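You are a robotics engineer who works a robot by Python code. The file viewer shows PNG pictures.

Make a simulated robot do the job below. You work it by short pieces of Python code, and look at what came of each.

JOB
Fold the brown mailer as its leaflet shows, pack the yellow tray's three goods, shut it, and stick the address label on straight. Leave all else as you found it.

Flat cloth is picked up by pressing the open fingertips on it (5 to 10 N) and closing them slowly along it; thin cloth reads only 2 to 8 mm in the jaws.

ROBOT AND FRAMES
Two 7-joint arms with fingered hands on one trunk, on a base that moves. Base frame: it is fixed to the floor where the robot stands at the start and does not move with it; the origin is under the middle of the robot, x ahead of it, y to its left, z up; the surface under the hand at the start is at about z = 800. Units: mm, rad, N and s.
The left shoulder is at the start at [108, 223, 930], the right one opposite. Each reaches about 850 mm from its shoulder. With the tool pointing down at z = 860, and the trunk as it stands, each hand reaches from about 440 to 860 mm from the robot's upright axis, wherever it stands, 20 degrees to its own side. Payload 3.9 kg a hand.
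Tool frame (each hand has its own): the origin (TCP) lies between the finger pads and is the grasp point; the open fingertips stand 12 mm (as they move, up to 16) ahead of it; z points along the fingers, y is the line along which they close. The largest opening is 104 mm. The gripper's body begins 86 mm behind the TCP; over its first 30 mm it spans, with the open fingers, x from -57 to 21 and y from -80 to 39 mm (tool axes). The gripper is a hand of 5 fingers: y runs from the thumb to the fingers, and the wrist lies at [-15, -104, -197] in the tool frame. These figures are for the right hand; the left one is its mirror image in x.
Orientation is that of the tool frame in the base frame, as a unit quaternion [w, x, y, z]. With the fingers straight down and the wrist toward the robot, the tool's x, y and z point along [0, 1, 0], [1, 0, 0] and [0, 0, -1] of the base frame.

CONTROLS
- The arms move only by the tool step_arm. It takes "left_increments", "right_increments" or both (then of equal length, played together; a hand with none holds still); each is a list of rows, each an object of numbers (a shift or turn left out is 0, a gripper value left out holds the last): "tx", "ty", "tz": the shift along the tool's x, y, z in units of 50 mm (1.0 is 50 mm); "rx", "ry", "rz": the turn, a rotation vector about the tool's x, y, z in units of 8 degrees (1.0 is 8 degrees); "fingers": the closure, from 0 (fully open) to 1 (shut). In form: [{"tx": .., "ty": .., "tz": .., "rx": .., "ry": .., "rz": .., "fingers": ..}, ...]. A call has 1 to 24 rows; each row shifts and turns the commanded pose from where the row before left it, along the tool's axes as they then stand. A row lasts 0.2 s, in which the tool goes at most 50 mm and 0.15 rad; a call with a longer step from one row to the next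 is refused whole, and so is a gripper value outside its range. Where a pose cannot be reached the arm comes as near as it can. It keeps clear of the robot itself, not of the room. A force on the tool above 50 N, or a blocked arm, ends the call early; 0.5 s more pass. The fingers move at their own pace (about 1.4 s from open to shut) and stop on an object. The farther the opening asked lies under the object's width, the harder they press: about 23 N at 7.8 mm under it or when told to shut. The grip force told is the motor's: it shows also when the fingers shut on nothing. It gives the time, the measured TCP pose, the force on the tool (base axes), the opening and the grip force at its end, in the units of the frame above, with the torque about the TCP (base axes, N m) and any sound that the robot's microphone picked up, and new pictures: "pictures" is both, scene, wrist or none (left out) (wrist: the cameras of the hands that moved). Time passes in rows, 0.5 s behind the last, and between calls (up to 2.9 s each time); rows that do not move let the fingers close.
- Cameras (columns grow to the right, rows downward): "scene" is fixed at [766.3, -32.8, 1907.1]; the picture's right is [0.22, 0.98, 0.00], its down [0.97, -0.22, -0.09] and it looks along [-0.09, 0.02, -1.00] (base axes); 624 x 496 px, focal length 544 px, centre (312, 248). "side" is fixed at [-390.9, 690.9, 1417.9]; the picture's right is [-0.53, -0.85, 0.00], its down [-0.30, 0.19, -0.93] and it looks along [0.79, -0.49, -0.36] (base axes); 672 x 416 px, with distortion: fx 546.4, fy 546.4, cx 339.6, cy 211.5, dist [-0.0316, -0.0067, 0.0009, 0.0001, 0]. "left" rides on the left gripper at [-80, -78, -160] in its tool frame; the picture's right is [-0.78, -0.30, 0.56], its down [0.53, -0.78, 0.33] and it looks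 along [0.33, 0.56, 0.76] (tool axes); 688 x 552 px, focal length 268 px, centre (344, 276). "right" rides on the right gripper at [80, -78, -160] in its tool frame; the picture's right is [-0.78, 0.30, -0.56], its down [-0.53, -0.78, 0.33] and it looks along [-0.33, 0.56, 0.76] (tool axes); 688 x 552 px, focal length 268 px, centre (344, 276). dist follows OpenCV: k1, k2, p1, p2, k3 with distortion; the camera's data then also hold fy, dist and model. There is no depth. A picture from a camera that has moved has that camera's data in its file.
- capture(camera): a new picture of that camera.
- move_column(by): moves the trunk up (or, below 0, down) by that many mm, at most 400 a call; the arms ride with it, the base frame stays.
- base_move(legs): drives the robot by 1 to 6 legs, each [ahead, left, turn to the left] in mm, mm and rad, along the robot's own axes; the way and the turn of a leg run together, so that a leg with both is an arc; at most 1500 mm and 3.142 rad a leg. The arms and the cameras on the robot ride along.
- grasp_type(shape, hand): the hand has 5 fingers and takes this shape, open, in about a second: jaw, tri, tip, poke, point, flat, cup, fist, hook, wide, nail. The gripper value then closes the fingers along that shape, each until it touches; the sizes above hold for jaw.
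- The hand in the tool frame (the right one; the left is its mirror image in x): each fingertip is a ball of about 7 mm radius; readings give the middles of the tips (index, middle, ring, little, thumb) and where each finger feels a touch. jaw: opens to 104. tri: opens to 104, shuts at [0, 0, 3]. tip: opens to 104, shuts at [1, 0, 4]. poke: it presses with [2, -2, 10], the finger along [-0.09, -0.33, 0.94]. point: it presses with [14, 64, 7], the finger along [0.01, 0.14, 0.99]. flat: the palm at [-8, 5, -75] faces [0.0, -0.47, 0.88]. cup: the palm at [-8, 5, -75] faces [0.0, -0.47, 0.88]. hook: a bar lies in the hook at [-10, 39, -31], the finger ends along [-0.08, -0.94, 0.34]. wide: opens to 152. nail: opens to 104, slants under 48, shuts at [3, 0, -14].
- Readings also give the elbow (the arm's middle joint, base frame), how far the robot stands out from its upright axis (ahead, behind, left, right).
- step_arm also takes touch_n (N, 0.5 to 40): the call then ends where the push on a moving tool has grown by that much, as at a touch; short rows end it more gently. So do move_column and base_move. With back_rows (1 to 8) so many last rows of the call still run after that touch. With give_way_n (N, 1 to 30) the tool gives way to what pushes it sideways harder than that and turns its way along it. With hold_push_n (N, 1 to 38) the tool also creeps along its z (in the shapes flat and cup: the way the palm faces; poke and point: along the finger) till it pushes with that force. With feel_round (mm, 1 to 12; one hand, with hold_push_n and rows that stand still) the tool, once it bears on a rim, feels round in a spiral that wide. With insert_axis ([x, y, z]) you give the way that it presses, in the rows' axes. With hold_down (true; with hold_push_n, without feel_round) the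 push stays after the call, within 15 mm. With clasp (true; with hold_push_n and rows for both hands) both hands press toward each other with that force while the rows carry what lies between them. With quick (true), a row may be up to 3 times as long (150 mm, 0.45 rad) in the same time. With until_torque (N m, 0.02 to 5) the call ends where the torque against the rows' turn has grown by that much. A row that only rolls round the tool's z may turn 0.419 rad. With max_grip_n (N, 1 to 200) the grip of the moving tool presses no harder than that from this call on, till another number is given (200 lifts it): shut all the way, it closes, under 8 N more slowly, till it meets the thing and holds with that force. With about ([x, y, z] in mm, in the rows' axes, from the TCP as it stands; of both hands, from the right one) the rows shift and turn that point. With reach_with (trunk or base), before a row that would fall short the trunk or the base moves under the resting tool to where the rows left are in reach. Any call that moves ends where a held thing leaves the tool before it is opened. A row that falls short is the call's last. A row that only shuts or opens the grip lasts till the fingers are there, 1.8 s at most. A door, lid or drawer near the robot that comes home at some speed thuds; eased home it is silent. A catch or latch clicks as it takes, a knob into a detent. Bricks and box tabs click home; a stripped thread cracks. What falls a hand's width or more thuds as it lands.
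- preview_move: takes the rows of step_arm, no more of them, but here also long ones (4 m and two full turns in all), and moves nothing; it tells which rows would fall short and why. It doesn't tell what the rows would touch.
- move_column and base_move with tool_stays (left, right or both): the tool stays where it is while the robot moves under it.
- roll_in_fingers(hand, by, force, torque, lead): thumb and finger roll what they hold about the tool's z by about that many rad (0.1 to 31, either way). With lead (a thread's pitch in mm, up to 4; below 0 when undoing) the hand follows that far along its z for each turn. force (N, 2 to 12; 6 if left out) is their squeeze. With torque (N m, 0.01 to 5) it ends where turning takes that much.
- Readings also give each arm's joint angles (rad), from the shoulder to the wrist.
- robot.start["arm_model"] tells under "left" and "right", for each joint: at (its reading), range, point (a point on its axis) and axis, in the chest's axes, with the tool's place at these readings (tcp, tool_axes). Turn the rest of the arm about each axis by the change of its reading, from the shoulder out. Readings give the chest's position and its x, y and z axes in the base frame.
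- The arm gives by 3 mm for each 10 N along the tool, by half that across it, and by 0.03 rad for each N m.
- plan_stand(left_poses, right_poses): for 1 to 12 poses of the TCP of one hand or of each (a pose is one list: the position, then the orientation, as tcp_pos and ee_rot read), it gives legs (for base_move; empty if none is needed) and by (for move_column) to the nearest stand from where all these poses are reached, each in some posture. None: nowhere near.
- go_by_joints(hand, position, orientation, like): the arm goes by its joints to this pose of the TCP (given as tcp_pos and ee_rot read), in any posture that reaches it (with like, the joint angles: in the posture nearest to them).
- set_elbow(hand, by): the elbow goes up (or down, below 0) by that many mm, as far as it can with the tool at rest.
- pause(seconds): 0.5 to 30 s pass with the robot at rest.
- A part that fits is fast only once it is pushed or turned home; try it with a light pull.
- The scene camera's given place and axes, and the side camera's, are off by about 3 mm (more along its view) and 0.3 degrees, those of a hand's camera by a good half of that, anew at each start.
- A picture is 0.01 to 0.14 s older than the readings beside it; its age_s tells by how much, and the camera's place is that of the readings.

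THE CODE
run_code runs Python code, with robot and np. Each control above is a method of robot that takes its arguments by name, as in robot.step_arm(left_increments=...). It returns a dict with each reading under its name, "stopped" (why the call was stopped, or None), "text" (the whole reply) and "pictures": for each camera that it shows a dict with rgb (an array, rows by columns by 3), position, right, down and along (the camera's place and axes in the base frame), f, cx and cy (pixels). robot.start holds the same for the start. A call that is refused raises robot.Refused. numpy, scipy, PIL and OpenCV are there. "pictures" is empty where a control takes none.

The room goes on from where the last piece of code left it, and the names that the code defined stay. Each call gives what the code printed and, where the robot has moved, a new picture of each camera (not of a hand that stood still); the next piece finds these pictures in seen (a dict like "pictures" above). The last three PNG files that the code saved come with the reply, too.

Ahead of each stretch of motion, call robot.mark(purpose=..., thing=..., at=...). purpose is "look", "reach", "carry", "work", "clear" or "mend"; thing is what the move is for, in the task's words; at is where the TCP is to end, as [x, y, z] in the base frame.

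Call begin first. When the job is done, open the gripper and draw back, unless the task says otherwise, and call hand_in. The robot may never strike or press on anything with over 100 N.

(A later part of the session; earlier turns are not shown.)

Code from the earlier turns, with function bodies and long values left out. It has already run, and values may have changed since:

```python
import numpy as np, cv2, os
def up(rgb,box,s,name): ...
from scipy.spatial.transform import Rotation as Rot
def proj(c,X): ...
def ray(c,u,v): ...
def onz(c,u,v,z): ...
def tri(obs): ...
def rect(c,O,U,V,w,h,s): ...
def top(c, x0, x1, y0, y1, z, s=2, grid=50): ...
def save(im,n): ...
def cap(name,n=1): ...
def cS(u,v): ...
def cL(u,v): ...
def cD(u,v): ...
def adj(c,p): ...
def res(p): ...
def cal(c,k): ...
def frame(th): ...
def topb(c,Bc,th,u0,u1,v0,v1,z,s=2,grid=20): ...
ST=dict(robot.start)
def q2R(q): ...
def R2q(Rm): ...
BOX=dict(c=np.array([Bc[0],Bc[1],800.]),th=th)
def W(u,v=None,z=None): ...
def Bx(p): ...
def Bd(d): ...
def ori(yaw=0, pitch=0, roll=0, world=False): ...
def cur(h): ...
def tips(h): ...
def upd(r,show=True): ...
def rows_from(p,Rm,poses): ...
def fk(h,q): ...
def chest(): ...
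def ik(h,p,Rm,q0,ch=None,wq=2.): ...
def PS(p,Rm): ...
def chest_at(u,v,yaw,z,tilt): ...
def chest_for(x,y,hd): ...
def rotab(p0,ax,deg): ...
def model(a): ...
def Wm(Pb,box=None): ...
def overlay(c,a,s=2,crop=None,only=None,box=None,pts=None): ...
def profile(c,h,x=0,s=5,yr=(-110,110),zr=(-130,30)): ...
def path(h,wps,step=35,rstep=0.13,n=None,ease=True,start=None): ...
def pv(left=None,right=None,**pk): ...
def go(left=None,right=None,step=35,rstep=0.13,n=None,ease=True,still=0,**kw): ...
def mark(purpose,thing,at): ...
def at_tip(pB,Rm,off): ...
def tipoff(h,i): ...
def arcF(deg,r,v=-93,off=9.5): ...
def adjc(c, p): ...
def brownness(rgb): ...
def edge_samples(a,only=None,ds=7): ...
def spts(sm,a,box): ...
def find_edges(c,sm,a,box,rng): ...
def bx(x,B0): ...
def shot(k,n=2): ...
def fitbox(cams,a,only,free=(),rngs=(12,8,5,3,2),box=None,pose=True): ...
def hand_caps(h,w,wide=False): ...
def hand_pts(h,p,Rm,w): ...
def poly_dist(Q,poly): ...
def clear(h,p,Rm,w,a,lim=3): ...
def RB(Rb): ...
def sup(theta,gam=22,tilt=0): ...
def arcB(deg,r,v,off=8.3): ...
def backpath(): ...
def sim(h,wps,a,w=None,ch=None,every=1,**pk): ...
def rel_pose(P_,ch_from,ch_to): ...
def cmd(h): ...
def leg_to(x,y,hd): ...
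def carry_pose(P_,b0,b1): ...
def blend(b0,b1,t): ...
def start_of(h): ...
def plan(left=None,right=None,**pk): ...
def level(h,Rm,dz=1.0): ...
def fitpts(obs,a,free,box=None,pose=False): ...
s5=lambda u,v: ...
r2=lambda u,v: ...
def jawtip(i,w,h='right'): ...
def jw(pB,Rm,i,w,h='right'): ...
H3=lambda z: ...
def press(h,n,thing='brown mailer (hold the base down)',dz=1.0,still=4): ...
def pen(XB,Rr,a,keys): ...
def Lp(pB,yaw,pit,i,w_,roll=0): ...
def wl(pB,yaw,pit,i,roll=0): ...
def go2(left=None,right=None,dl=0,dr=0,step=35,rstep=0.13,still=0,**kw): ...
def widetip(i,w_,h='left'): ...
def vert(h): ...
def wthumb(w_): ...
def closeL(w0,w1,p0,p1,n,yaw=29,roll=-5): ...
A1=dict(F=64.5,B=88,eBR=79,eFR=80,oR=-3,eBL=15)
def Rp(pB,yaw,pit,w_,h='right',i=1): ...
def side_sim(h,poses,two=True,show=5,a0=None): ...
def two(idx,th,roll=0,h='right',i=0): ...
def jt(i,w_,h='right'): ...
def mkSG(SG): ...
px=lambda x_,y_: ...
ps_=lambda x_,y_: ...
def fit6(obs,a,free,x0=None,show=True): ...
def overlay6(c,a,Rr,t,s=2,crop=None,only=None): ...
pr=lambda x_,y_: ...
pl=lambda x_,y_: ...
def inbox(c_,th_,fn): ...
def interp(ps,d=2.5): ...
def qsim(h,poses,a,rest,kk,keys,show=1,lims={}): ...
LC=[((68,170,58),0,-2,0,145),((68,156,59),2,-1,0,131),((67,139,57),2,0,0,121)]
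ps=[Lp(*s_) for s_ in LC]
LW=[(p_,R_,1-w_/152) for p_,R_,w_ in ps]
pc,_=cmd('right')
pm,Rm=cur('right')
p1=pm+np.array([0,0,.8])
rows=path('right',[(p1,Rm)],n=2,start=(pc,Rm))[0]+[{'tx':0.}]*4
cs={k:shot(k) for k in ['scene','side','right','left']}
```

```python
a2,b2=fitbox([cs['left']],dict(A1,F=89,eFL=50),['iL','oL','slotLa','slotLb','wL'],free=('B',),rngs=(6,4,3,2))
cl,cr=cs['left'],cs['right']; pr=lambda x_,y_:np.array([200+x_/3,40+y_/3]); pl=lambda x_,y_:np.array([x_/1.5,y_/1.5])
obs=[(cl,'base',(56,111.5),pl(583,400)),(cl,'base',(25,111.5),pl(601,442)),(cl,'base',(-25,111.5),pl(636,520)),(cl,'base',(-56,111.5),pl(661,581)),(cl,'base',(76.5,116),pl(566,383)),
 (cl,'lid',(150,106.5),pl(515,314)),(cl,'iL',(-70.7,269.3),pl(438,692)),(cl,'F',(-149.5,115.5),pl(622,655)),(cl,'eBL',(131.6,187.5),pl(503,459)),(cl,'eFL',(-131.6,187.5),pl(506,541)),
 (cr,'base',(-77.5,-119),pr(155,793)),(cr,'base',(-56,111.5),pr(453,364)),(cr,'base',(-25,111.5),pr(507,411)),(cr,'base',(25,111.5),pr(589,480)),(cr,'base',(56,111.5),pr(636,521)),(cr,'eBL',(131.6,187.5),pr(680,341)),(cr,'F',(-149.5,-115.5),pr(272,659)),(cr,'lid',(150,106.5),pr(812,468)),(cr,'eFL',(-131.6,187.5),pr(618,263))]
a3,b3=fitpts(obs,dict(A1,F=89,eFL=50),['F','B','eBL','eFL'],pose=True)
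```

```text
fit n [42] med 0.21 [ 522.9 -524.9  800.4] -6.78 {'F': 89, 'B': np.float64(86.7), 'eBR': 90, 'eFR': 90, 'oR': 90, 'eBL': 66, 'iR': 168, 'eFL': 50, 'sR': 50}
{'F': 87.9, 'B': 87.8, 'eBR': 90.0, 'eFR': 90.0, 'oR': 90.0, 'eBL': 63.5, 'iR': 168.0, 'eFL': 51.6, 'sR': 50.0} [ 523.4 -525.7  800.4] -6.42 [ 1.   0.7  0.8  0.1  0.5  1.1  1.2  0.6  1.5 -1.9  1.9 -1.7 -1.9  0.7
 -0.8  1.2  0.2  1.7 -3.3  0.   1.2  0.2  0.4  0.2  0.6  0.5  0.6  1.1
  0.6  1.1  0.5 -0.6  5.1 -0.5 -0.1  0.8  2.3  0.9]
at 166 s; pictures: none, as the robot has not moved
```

```python
BOX['c']=b3['c'].copy(); BOX['th']=np.radians(-6.5); A1.update(F=88.5,B=87.5,eBL=64,eFL=52)
mark('work','brown mailer (press the right inner wall against the ears)',cur('right')[0])
upd(robot.step_arm(right_increments=[{'fingers':1.0}]+[{'tx':0.}]*5,max_grip_n=200))
print([Bx(t).round() for t in tips('left')],[Bx(t).round(1) for t in tips('right')])
cs={k:shot(k) for k in ['scene','side','right','left']}
save(cv2.resize(cs['right']['rgb'][200:420,220:500],None,fx=4,fy=4,interpolation=cv2.INTER_CUBIC),'ovr.png')
z2=cv2.resize(cs['left']['rgb'][0:150,570:688],None,fx=6,fy=6,interpolation=cv2.INTER_CUBIC).astype(float); save(np.clip((z2/255)**.8*330,0,255).astype(np.uint8),'z2.png')
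```

```text
t 167.5 stopped: None
  l tcpB [ -3.6 141.1  56.5] F [0.  2.5 1.2] w 108.7 gf 1.0 idx [ 56.2 140.2  54.1] th [-63.7 139.1  56.1]
  r tcpB [ -19.5 -116.9   35.9] F [-0.5 -1.3  0.3] w 14.0 gf 23.3 idx [ -25.9 -101.3   33.9] th [ -20.5 -119.7   34.6]
   | left_mean force: [0.26, 2.47, 1.35]
   | left_touch: [[-12.8, 51.1, -17.1], -, -, -, [-5.7, -53.7, -14.7]]
   | right_mean force: [-0.63, -2.31, 0.57]
   | right_touch: [[5.3, 11.3, 3.0], [-11.3, 11.0, 1.6], [-27.9, 9.7, -1.4], [-42.2, 11.3, -13.2], [1.4, 2.1, 0.7]]
   | right joints allow a turn about the tool's z of: [2.793, 0.0]
[array([ 56., 140.,  54.]), array([ 56., 156.,  53.]), array([ 49., 171.,  56.]), array([ 45., 185.,  72.]), array([-64., 139.,  56.])] [array([ -25.9, -101.3,   33.9]), array([  -7.6, -100.9,   34.5]), array([   9. , -101.4,   36.6]), array([  23.7, -102. ,   49.6]), array([ -20.5, -119.7,   34.6])]
at 168 s; pictures: scene, right, side, ovr.png, z2.png
```

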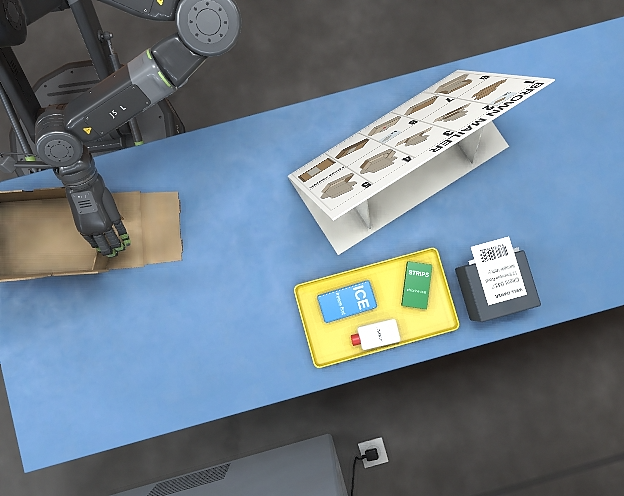

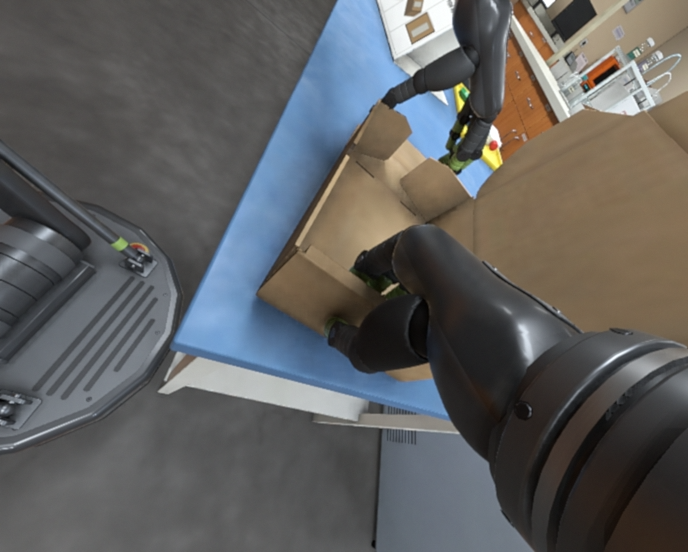

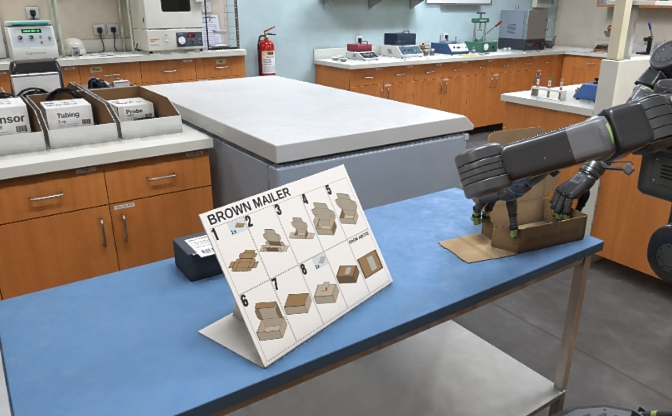

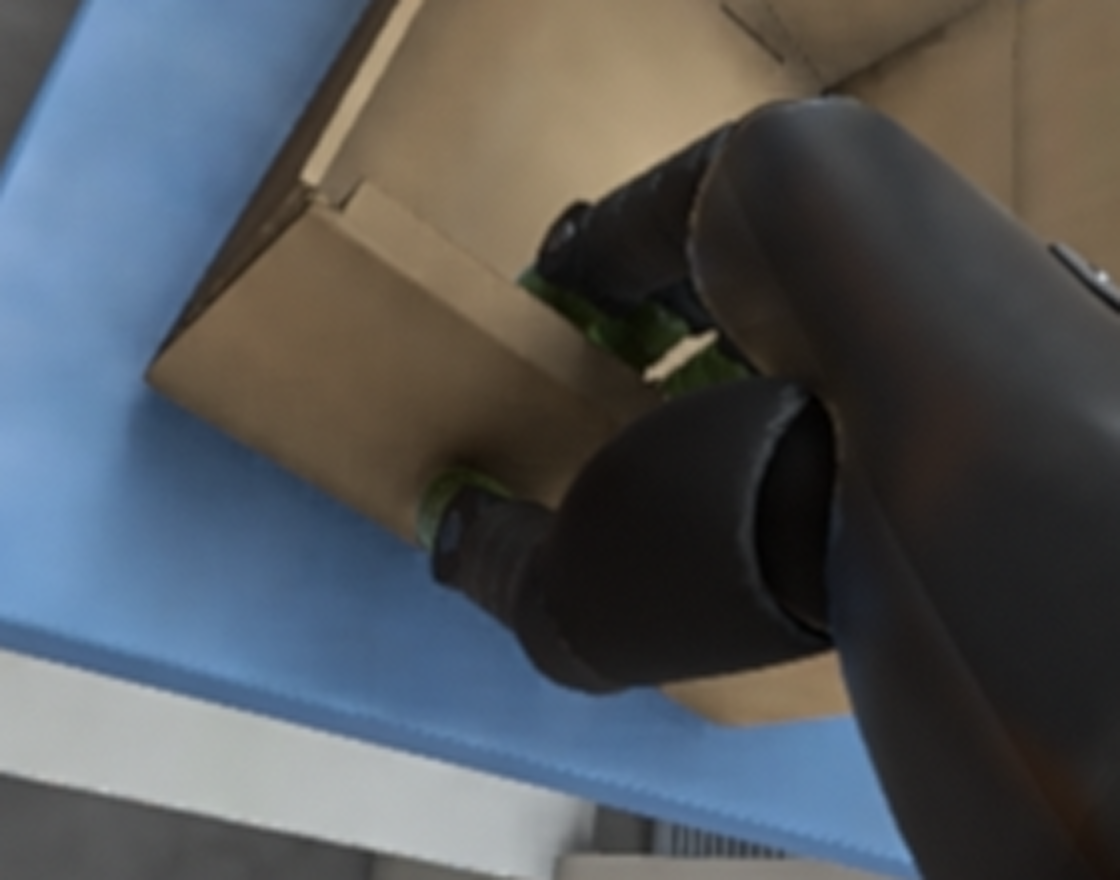

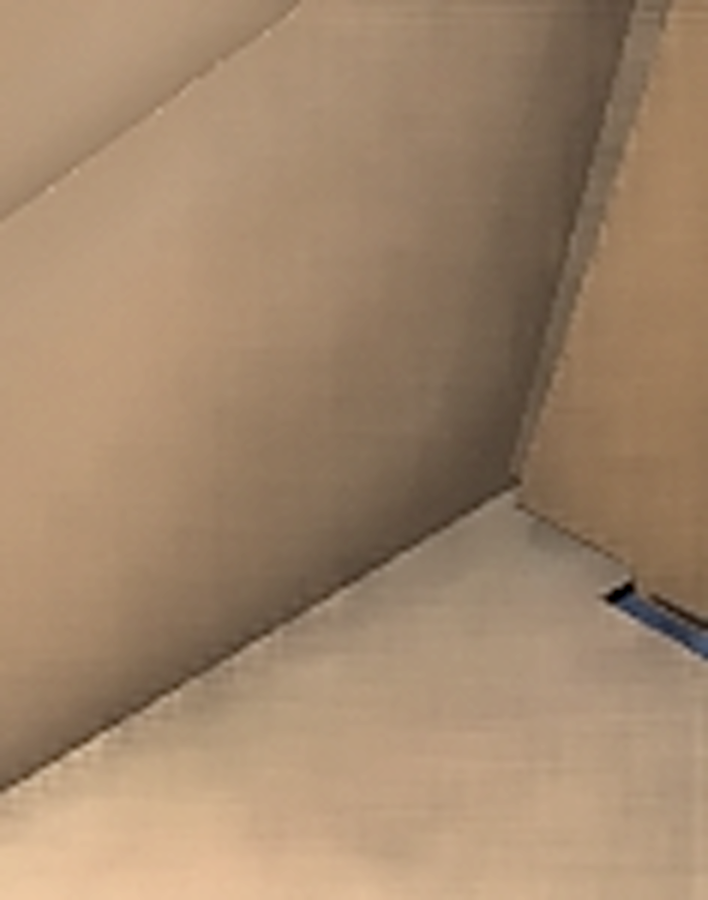

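```python
pc,Rc_=cmd('right'); pm,Rm=cur('right')
R1=Rm@Rot.from_rotvec([np.radians(10),0,0]).as_matrix(); print('fingers drop',(R1@[0,10,0])[2])
piv=np.array([0,2.,1]); p1=pc+Rm@piv-R1@piv
rows=path('right',[(p1,R1)],n=5,start=(pc,Rm))[0]+[{'tx':0.}]*4
mark('work','brown mailer (press the right inner wall down till the tabs click)',p1-[0,0,5])
upd(robot.step_arm(right_increments=rows,hold_push_n=30))
print([Bx(t).round() for t in tips('left')],[Bx(t).round(1) for t in tips('right')])
cs={k:shot(k) for k in ['scene','side','right','left']}
save(cv2.resize(cs['right']['rgb'][200:420,220:500],None,fx=4,fy=4,interpolation=cv2.INTER_CUBIC),'ovr.png')
z2=cv2.resize(cs['left']['rgb'][0:150,570:688],None,fx=6,fy=6,interpolation=cv2.INTER_CUBIC).astype(float); save(np.clip((z2/255)**.8*330,0,255).astype(np.uint8),'z2.png')
```

```text
fingers drop -1.3433417554186844
t 169.6 stopped: None
  l tcpB [ -4.6 140.8  57.2] F [-1.7  2.9  1.2] w 106.2 gf 0.8 idx [ 55.6 138.5  54.8] th [-67.6 139.1  57.3]
  r tcpB [ -22.2 -112.3   21.6] F [-5.  -1.8 30. ] w 13.4 gf 22.7 idx [-28.6 -97.2  17.2] th [ -22.2 -116.6   21.8]
   | left_mean force: [-0.41, 2.26, 1.21]
   | left_touch: [[-13.4, 52.0, -16.5], -, -, -, [-4.8, -53.4, -14.1]]
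   | right_mean force: [-4.7, -0.16, 22.41]
   | right_touch: [[5.3, 10.9, 3.2], [-10.3, 9.7, 2.8], [-26.5, 11.0, -0.5], -, [1.0, 1.0, 1.1]]
   | right joints allow a turn about the tool's z of: [0.0, 0.0]
[array([ 56., 139.,  55.]), array([ 55., 155.,  54.]), array([ 50., 171.,  57.]), array([ 46., 186.,  74.]), array([-68., 139.,  57.])] [array([-28.6, -97.2,  17.2]), array([-10.3, -97.7,  17.6]), array([  6.5, -97.5,  21.8]), array([ 20.8, -95.4,  33.2]), array([ -22.2, -116.6,   21.8])]
at 170 s; pictures: scene, right, side, ovr.png, z2.png
```

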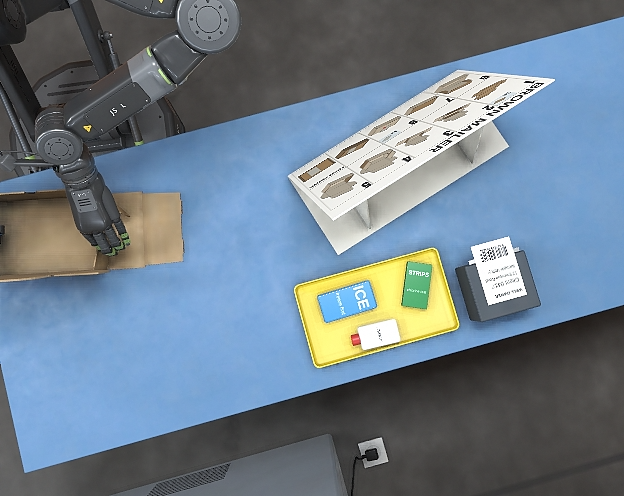

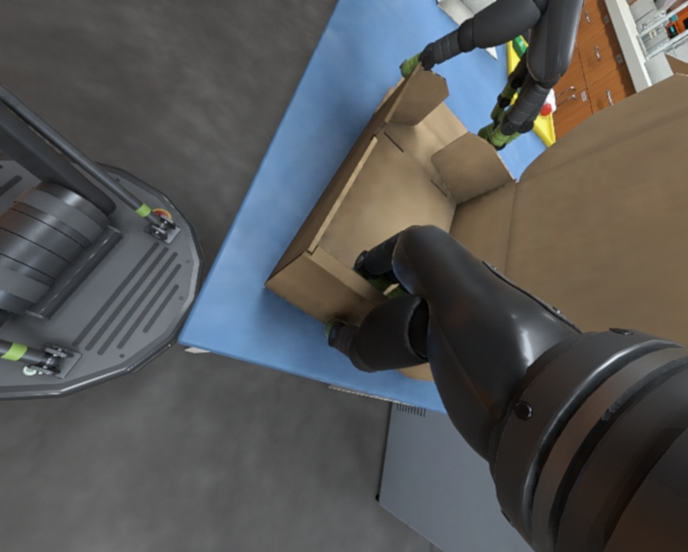

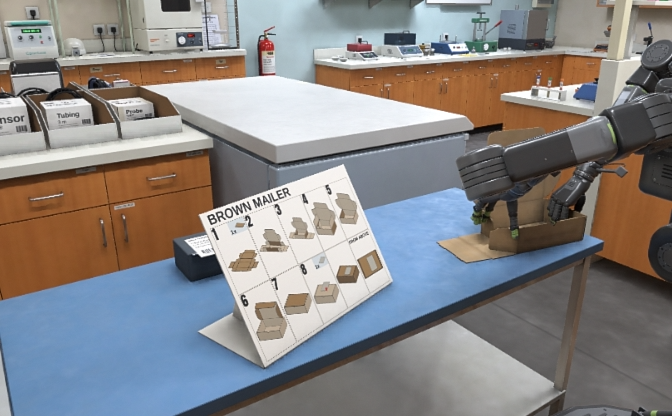

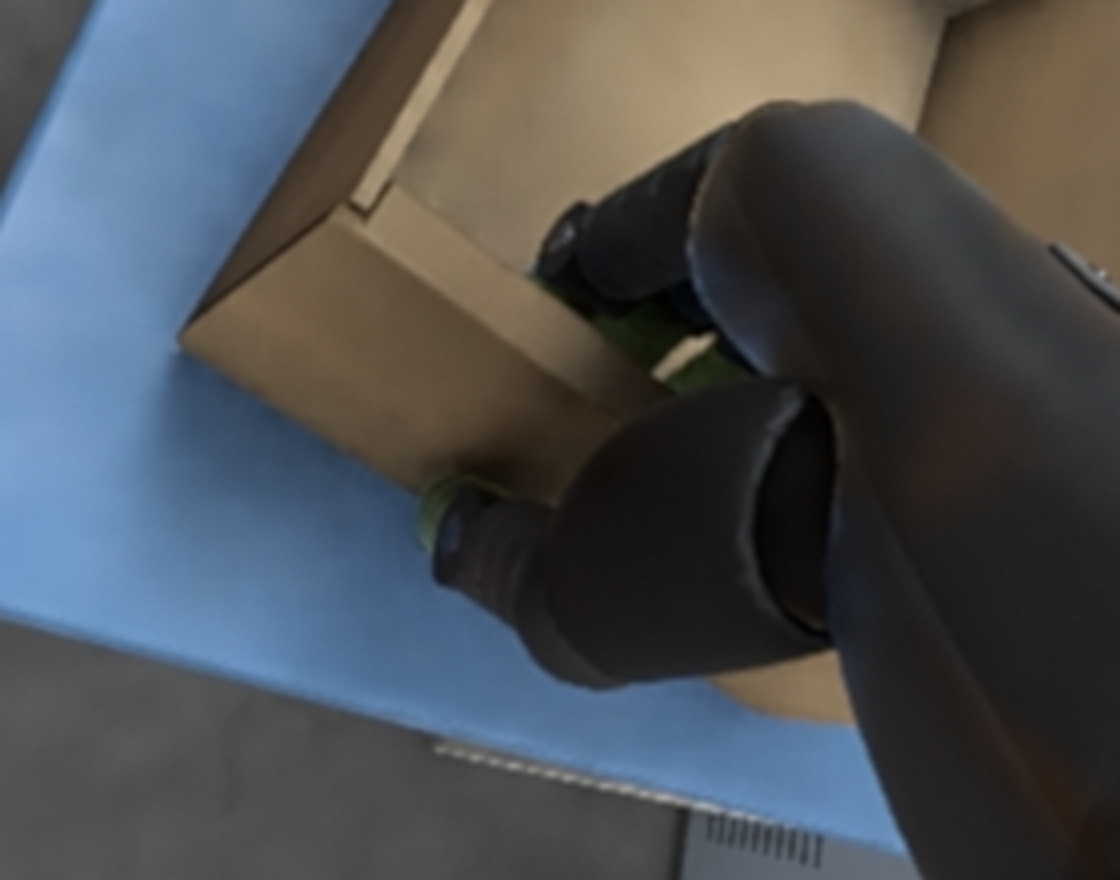

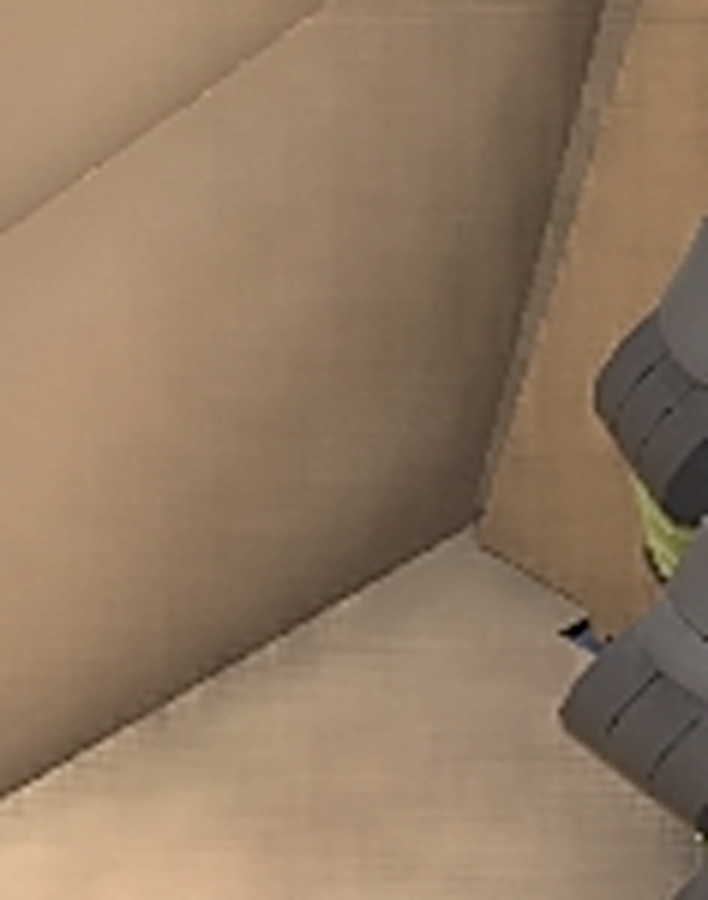

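```python
print(ST['text'])
cl=shot('left',8); cr=shot('right',8)
z2=cv2.resize(cl['rgb'][70:130,635:688],None,fx=16,fy=16,interpolation=cv2.INTER_CUBIC).astype(float); save(np.clip((z2/255)**.8*330,0,255).astype(np.uint8),'z2.png')
save(cv2.resize(cr['rgb'][230:300,280:370],None,fx=12,fy=12,interpolation=cv2.INTER_CUBIC),'z1.png')
```

```text
t: 169.6
left_tcp_pos: [534.8, -385.3, 857.6]
left_ee_rot: [0.001, 0.726, 0.688, -0.002]
left_contact_force: [-1.4, 3.1, 1.2]
left_mean force: [-0.41, 2.26, 1.21]
left_moment: [-0.04, 0.08, -0.01]
left_grip_width: 106.2
left_finger_force: 0.8
left_shape: wide
left_fingertips: [[-5.9, 59.9, 2.3], [10.8, 60.5, 3.1], [27.1, 55.9, 0.0], [42.0, 52.8, -16.9], [2.0, -63.0, 0.0]]
left_touch: [[-13.4, 52.0, -16.5], -, -, -, [-4.8, -53.4, -14.1]]
left_joint angles: [0.941, 1.122, -1.436, 2.279, 0.426, -1.229, 1.374]
left_elbow: [326.8, -89.8, 1110.2]
right_tcp_pos: [488.6, -634.8, 822.0]
right_ee_rot: [-0.001, 0.063, 0.996, -0.059]
right_contact_force: [-5.2, -1.2, 30.0]
right_mean force: [-4.7, -0.16, 22.41]
right_moment: [0.17, -0.04, 0.03]
right_grip_width: 13.4
right_finger_force: 22.7
right_shape: jaw
right_fingertips: [[6.6, 15.4, 2.6], [-11.7, 15.1, 2.3], [-28.5, 15.0, -1.8], [-42.9, 16.0, -13.3], [-0.1, -4.3, 0.3]]
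right_touch: [[5.3, 10.9, 3.2], [-10.3, 9.7, 2.8], [-26.5, 11.0, -0.5], -, [1.0, 1.0, 1.1]]
right_joint angles: [1.855, 0.209, -2.552, 1.859, 1.817, -0.094, -0.234]
right_elbow: [447.5, -890.5, 1272.9]
right joints allow a turn about the tool's z of: [0.0, 0.0]
trunk travel left (down, up): [-319.0, 72.0]
robot x, y, heading: [136.7, -582.3, -0.082]
stands out: [454.0, 356.0, 576.0, 347.0]
chest position: [111.4, -578.9, 1207.0]
chest axes: [[0.9963, -0.0837, -0.017], [0.0836, 0.9965, -0.0014], [0.0171, -0.0001, 0.9999]]
at 170 s; pictures: z2.png, z1.png
```

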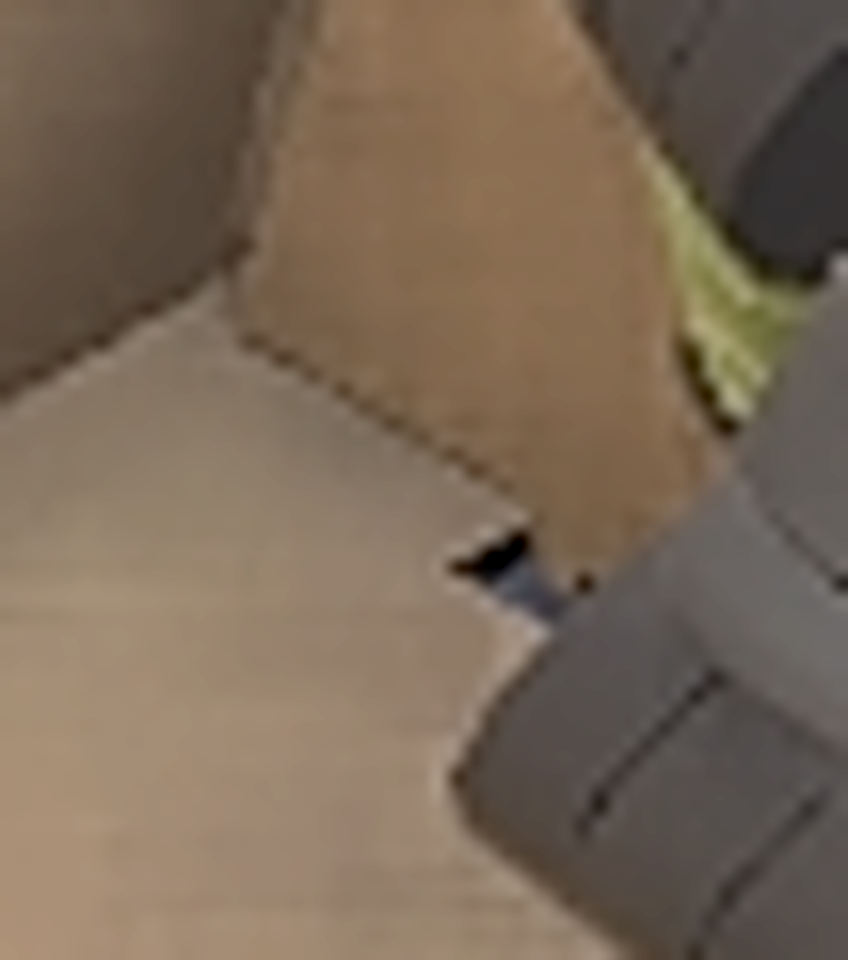

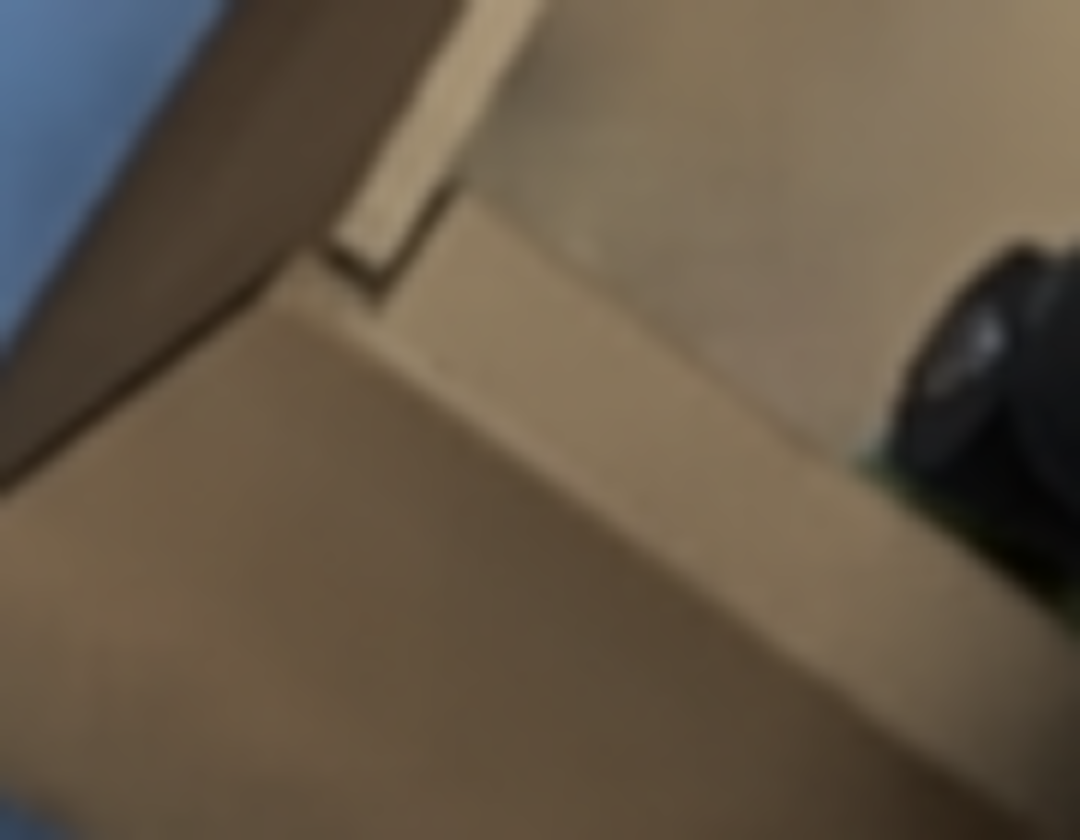

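```python
a2,b2=fitbox([cl],dict(A1),['iL','oL','slotLa','slotLb','wL'],free=('B',),rngs=(8,6,4,3,2),box=dict(c=W(2,5,0),th=BOX['th']))
BOX['c']=b2['c'].copy(); BOX['th']=b2['th']
pz=lambda x_,y_:(635+x_/16,70+y_/16); C=Bx(cl['position'])
def hit(px,ax,val):
    d=Bd(ray(cl,*px)); return (C+d*(val-C[ax])/d[ax]).round(1)
s0=hit(pz(450,568),2,1.8); print('slot near corner',s0,'slot end far visible',hit(pz(530,530),2,1.8),'slot depth',hit(pz(488,583),0,s0[0]))
print('tab top corner on slot end plane-1',hit(pz(527,515),0,s0[0]-1),hit(pz(527,515),0,s0[0]-2))
for dv in(-1.5,-2.5,-3.5): print(dv,'corner',hit(pz(232,335),1,s0[1]+dv),'tab top',hit(pz(527,515),1,s0[1]+dv),'tab low',hit(pz(548,592),1,s0[1]+dv))
print('junction',hit(pz(100,345),2,1.8),hit(pz(240,272),2,1.8))
C=Bx(cr['position'])
for nm,(x_,y_) in dict(outer_top_out=(268,298),outer_top_in=(305,250),spine_out=(382,316),spine_in=(468,190),fw_in=(380,270),fw_out=(335,235)).items():
    d=Bd(ray(cr,280+x_/12,230+y_/12)); print(nm,(C+d*(75-C[2])/d[2]).round(1))
print(C)
```

```text
fit n [13] med 0.49 [ 529.  -515.2  800.4] -7.1 {'F': 88.5, 'B': np.float64(94.5), 'eBR': 90, 'eFR': 90, 'oR': 90, 'eBL': 64, 'iR': 168, 'eFL': 52, 'sR': 50}
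slot near corner [  53.1 -114.3    1.8] slot end far visible [  52.8 -116.8    1.8] slot depth [  53.1 -116.3   -0.7]
tab top corner on slot end plane-1 [  52.1 -115.5    4. ] [  51.1 -114.3    5.6]
-1.5 corner [  67.1 -115.8    4.7] tab top [  52.3 -115.8    3.7] tab low [  50.2 -115.8    1. ]
-2.5 corner [  68.  -116.8    3.3] tab top [  53.2 -116.8    2.3] tab low [  51.1 -116.8   -0.4]
-3.5 corner [  68.9 -117.8    2. ] tab top [  54.  -117.8    1. ] tab low [  51.9 -117.8   -1.7]
junction [  72.3 -115.4    1.8] [  71.7 -120.1    1.8]
outer_top_out [ -83.9 -123.    75. ]
outer_top_in [ -83.5 -120.2   75. ]
spine_out [ -79.4 -120.7   75. ]
spine_in [ -78.7 -113.3   75. ]
fw_in [ -80.4 -119.    75. ]
fw_out [ -82.7 -118.8   75. ]
[-107.18962406 -184.31740481  189.62892356]
at 170 s; pictures: none, as the robot has not moved
```

```python
BOX['c']=BOX['c']+(W(-3.5,-5.3,0)-W(0,0,0)); BOX['th']=np.radians(-7.0)
pc,_=cmd('right'); pm,Rm=cur('right'); print(Bx(pc),Bx(pm))
p1=pm+np.array([0,0,1.]); 
rows=path('right',[(p1,Rm)],n=2,start=(pc,Rm))[0]+[{'tx':0.}]*3
mark('work','brown mailer (ease the pinch, tab in its slot)',p1)
upd(robot.step_arm(right_increments=rows,max_grip_n=2))
print([Bx(t).round() for t in tips('left')],[Bx(t).round(1) for t in tips('right')])
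cs={k:shot(k) for k in ['scene','side','right','left']}
z2=cv2.resize(cs['left']['rgb'][70:130,635:688],None,fx=16,fy=16,interpolation=cv2.INTER_CUBIC).astype(float); save(np.clip((z2/255)**.8*330,0,255).astype(np.uint8),'z2.png')
save(overlay(cs['right'],dict(A1,F=90,iR=180,sR=75),s=3,crop=(220,40,560,420)),'ovr.png')
```

```text
[ -19.55634707 -125.42449811    8.09705971] [ -21.99173339 -118.29152868   21.6       ]
t 171.4 stopped: stopped in row 5 (left hand): the held thing left the tool; the commanded pose is now the measured one
  l tcpB [ -4.7 136.5  55.3] F [-0.  -0.5 -0.9] w 121.9 gf 0.0 idx [ 62.7 135.2  58. ] th [-72.5 132.   58.7]
  r tcpB [ -20.7 -117.6   23.8] F [-0.9 -1.2  1.3] w 13.8 gf 2.6 idx [ -26.5 -100.3   16.9] th [ -20.8 -126.5   22.3]
   | left_mean force: [-0.08, 1.52, 1.45]
   | left_touch: [[-14.3, 63.0, -17.9], -, -, -, -]
   | right_mean force: [-0.18, -1.94, 0.46]
   | right_touch: [[6.3, 11.7, 5.2], -, -, -, [0.4, -1.0, 1.9]]
   | right joints allow a turn about the tool's z of: [0.0, 0.0]
   | stopped in row 5 (left hand): the held thing left the tool; the commanded pose is now the measured one
[array([ 63., 135.,  58.]), array([ 61., 153.,  57.]), array([ 62., 168.,  60.]), array([ 57., 184.,  80.]), array([-72., 132.,  59.])] [array([ -26.5, -100.3,   16.9]), array([ -10.1, -100. ,   18.2]), array([   7.9, -102.9,   21.9]), array([ 22.6, -99.1,  34.2]), array([ -20.8, -126.5,   22.3])]
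at 171 s; pictures: scene, left, side, z2.png, ovr.png
```

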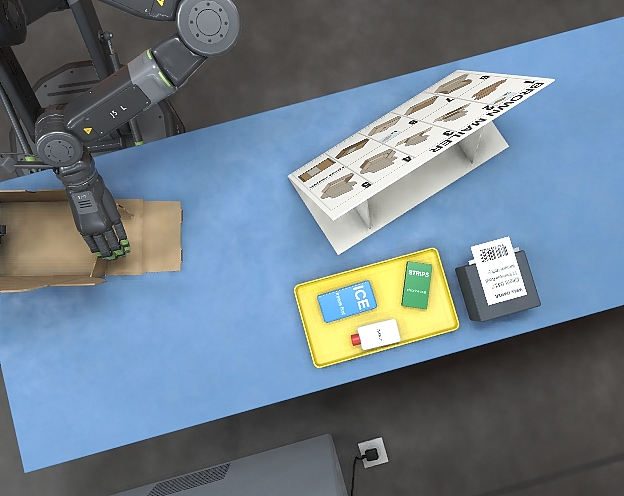

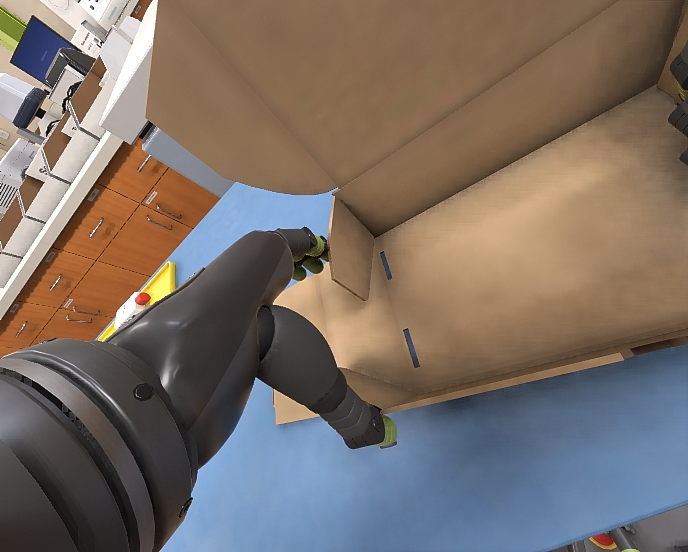

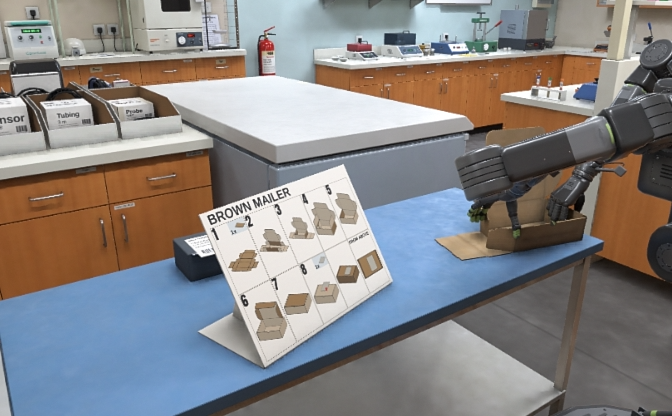

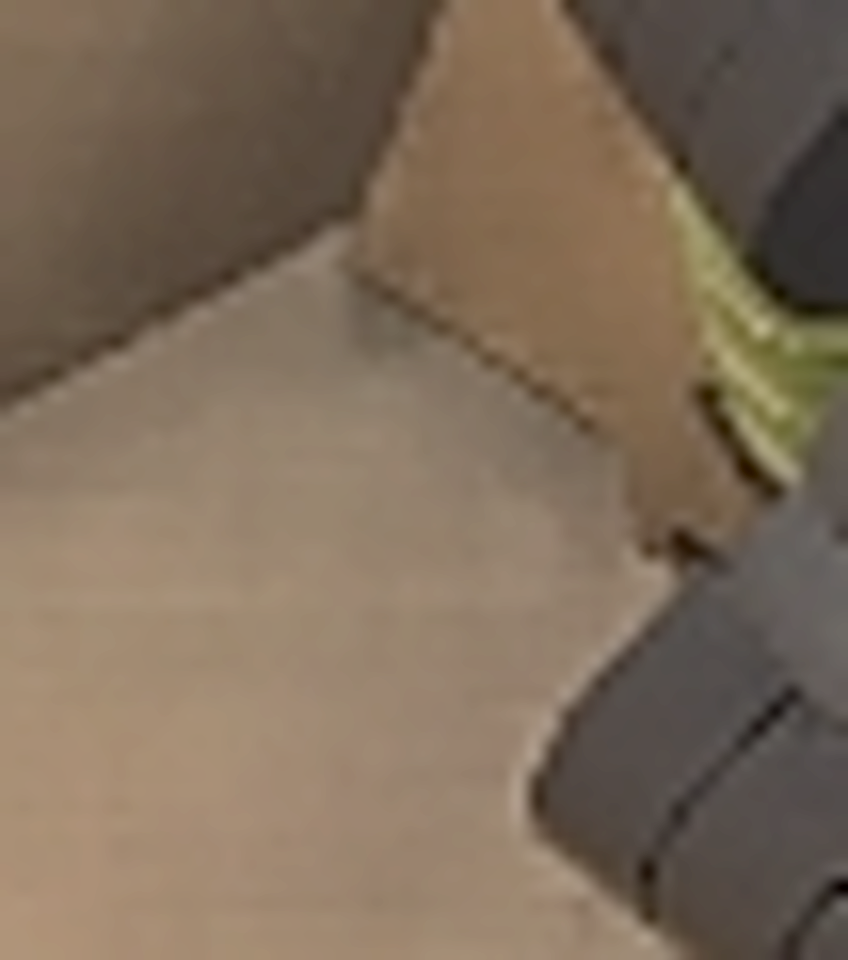

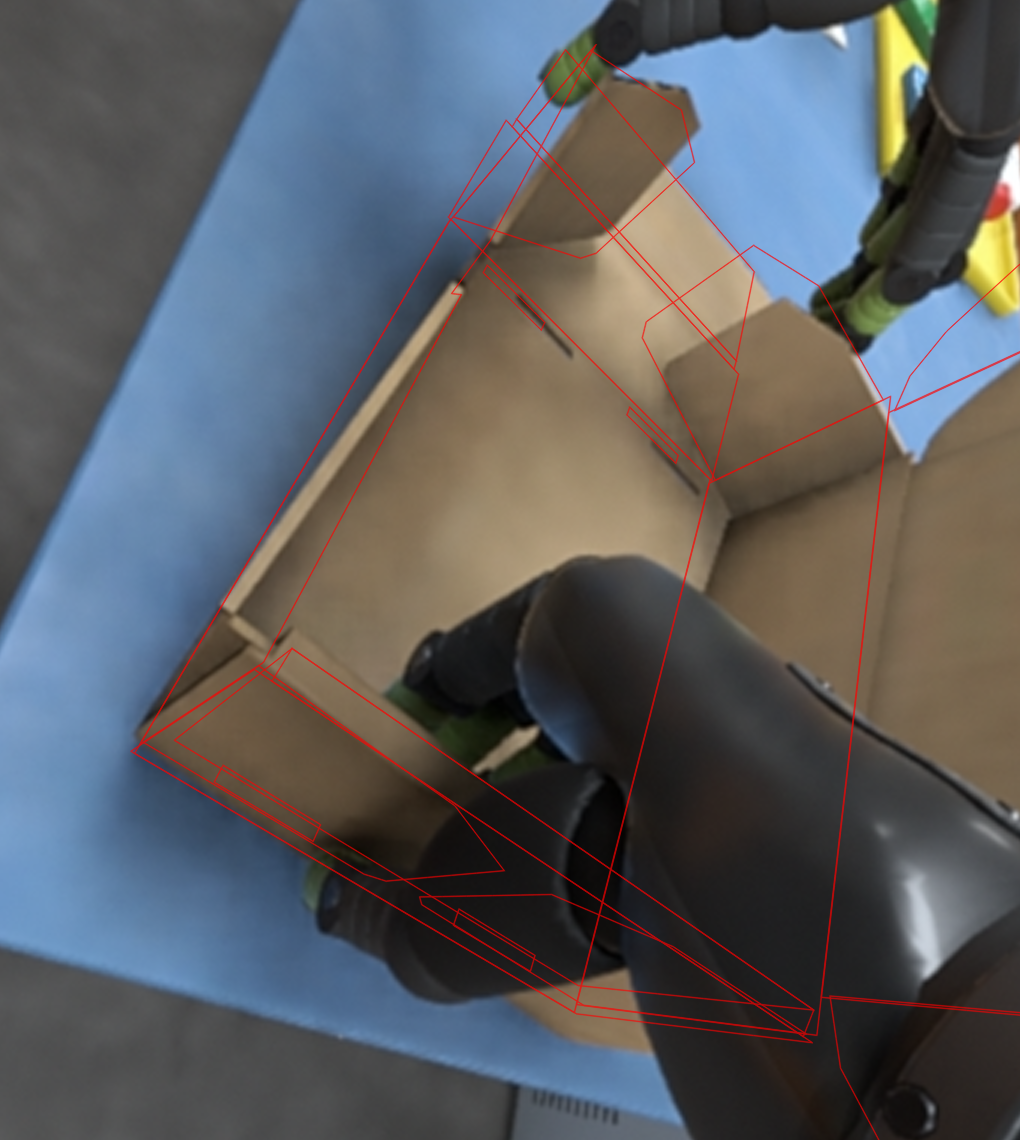

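```python
def slotfit(cl,px,extra=[],a=None,free=[],pose=True):
    obs=[(cl,'base',uv,np.array(p_,float)) for uv,p_ in zip([(56,111.5),(25,111.5),(-25,111.5),(-56,111.5)],px)]+extra
    return fitpts(obs,a or A1,free,pose=pose)
cl,cr=cs['left'],cs['right']; pr=lambda x_,y_:np.array([220+x_/3,40+y_/3])
ex=[(cl,'base',(76.5,116),np.array([375,237.])),(cl,'lid',(150,106.5),np.array([340,188.])),(cl,'iL',(-70.7,269.3),np.array([276,425.])),(cl,'eBL',(131.6,187.5),np.array([330,279.])),
 (cr,'base',(-77.5,-119),pr(137,733)),(cr,'base',(-56,111.5),pr(517,296)),(cr,'base',(-25,111.5),pr(571,355)),(cr,'base',(25,111.5),pr(653,441)),(cr,'base',(56,111.5),pr(698,491)),(cr,'eBL',(131.6,187.5),pr(783,298)),(cr,'F',(-149.5,-115.5),pr(226,608)),(cr,'lid',(150,106.5),pr(915,462)),(cr,'eFL',(-131.6,187.5),pr(699,128))]
a3,b3=slotfit(cl,[(382,252),(389,279),(406,329),(417,367)],ex,dict(A1,F=83,eFL=35),['F','B','eBL','eFL'])
BOX['c']=b3['c'].copy(); BOX['th']=b3['th']; A1.update({k:a3[k] for k in('F','B','eBL','eFL')})
print([Bx(t).round() for t in tips('left')],[Bx(t).round(1) for t in tips('right')])
for h_ in('left','right'):
    Rm=cur(h_)[1]; y_=Bd(Rm[:,1]); print(h_,'yaw',np.degrees(np.arctan2(y_[1],y_[0])).round(1),'pitch',np.degrees(np.arcsin(y_[2])).round(1))
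save(overlay(cs['right'],dict(A1,iR=172,sR=60),s=3,crop=(220,40,560,420)),'ovr.png')
```

```text
{'F': 83.0, 'B': 84.6, 'eBR': 90.0, 'eFR': 90.0, 'oR': 90.0, 'eBL': 70.5, 'iR': 168.0, 'eFL': 34.3, 'sR': 50.0} [ 532.8 -521.7  800.4] -11.45 [ 0.8  0.3  2.1 -0.2  1.   0.2  1.7 -0.6 -0.9  1.4  0.6 -0.1  1.3  0.1
  0.7  1.   0.2 -0.1  1.  -0.1  0.8 -0.2  0.2  0.3  0.5  0.5  2.1 -2.3
  2.  -2.1  0.7  0.2  4.1 -0.7]
[array([ 44., 140.,  58.]), array([ 41., 157.,  57.]), array([ 40., 172.,  60.]), array([ 34., 188.,  80.]), array([-91., 126.,  59.])] [array([ -26.8, -102. ,   16.9]), array([ -10.4, -100.5,   18.2]), array([   7.7, -102. ,   21.9]), array([ 22. , -97. ,  34.2]), array([ -19.1, -127.8,   22.3])]
left yaw 8.5 pitch -0.2
right yaw 94.2 pitch -7.7
at 171 s; pictures: ovr.png
```

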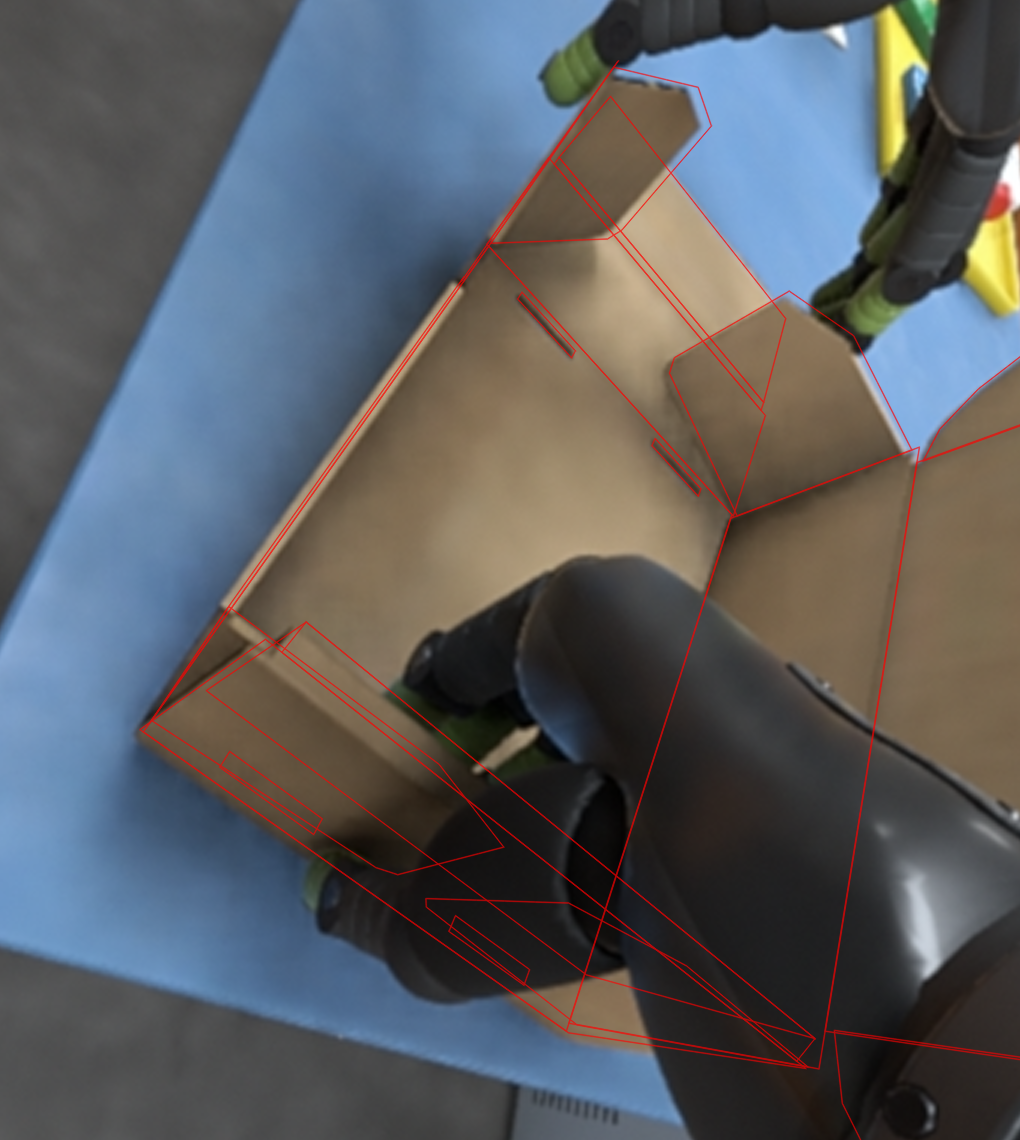

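```python
p_,R_,w_=Lp((54,136,53),2,0,0,96)
mark('mend','brown mailer (clamp both left ears, walls upright)',p_)
go(left=[(p_,R_,1-w_/152)],n=5,still=3)
print([Bx(t).round() for t in tips('left')],[Bx(t).round(1) for t in tips('right')])
cs={k:shot(k) for k in ['scene','side','right','left']}
A1.update(F=88,B=88,eBL=66,eFL=62)
save(overlay(cs['right'],dict(A1,iR=172,sR=60),s=3,crop=(220,40,560,420)),'ovr.png'); save(overlay(cs['left'],dict(A1,iR=172,sR=60),s=1.5),'ovl.png')
```

```text
t 173.6 stopped: stopped in row 8 (left hand): the held thing left the tool; the commanded pose is now the measured one
  l tcpB [ -1.2 139.6  56.5] F [-0.3  0.  -0.3] w 100.8 gf 0.0 idx [ 53.4 135.1  52.2] th [-61.1 137.6  55.8]
  r tcpB [ -19.5 -118.8   23.6] F [-0.5  0.2  1. ] w 14.3 gf 1.6 idx [ -26.6 -101.9   16.7] th [ -18.7 -126.9   22.8]
   | left_mean force: [-0.09, 0.88, 0.34]
   | right_mean force: [0.1, -0.19, 0.21]
   | right_touch: [[7.3, 13.0, 5.9], -, -, -, [-0.2, -2.1, 1.8]]
   | left joints allow a turn about the tool's z of: [4.014, -1.92]
   | stopped in row 8 (left hand): the held thing left the tool; the commanded pose is now the measured one
[array([ 53., 135.,  52.]), array([ 54., 153.,  53.]), array([ 54., 169.,  57.]), array([ 51., 184.,  74.]), array([-61., 138.,  56.])] [array([ -26.6, -101.9,   16.7]), array([ -10.2, -100.3,   18. ]), array([   7.3, -103.6,   21.6]), array([ 22.2, -97. ,  34. ]), array([ -18.7, -126.9,   22.8])]
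at 174 s; pictures: scene, left, side, ovr.png, ovl.png
```

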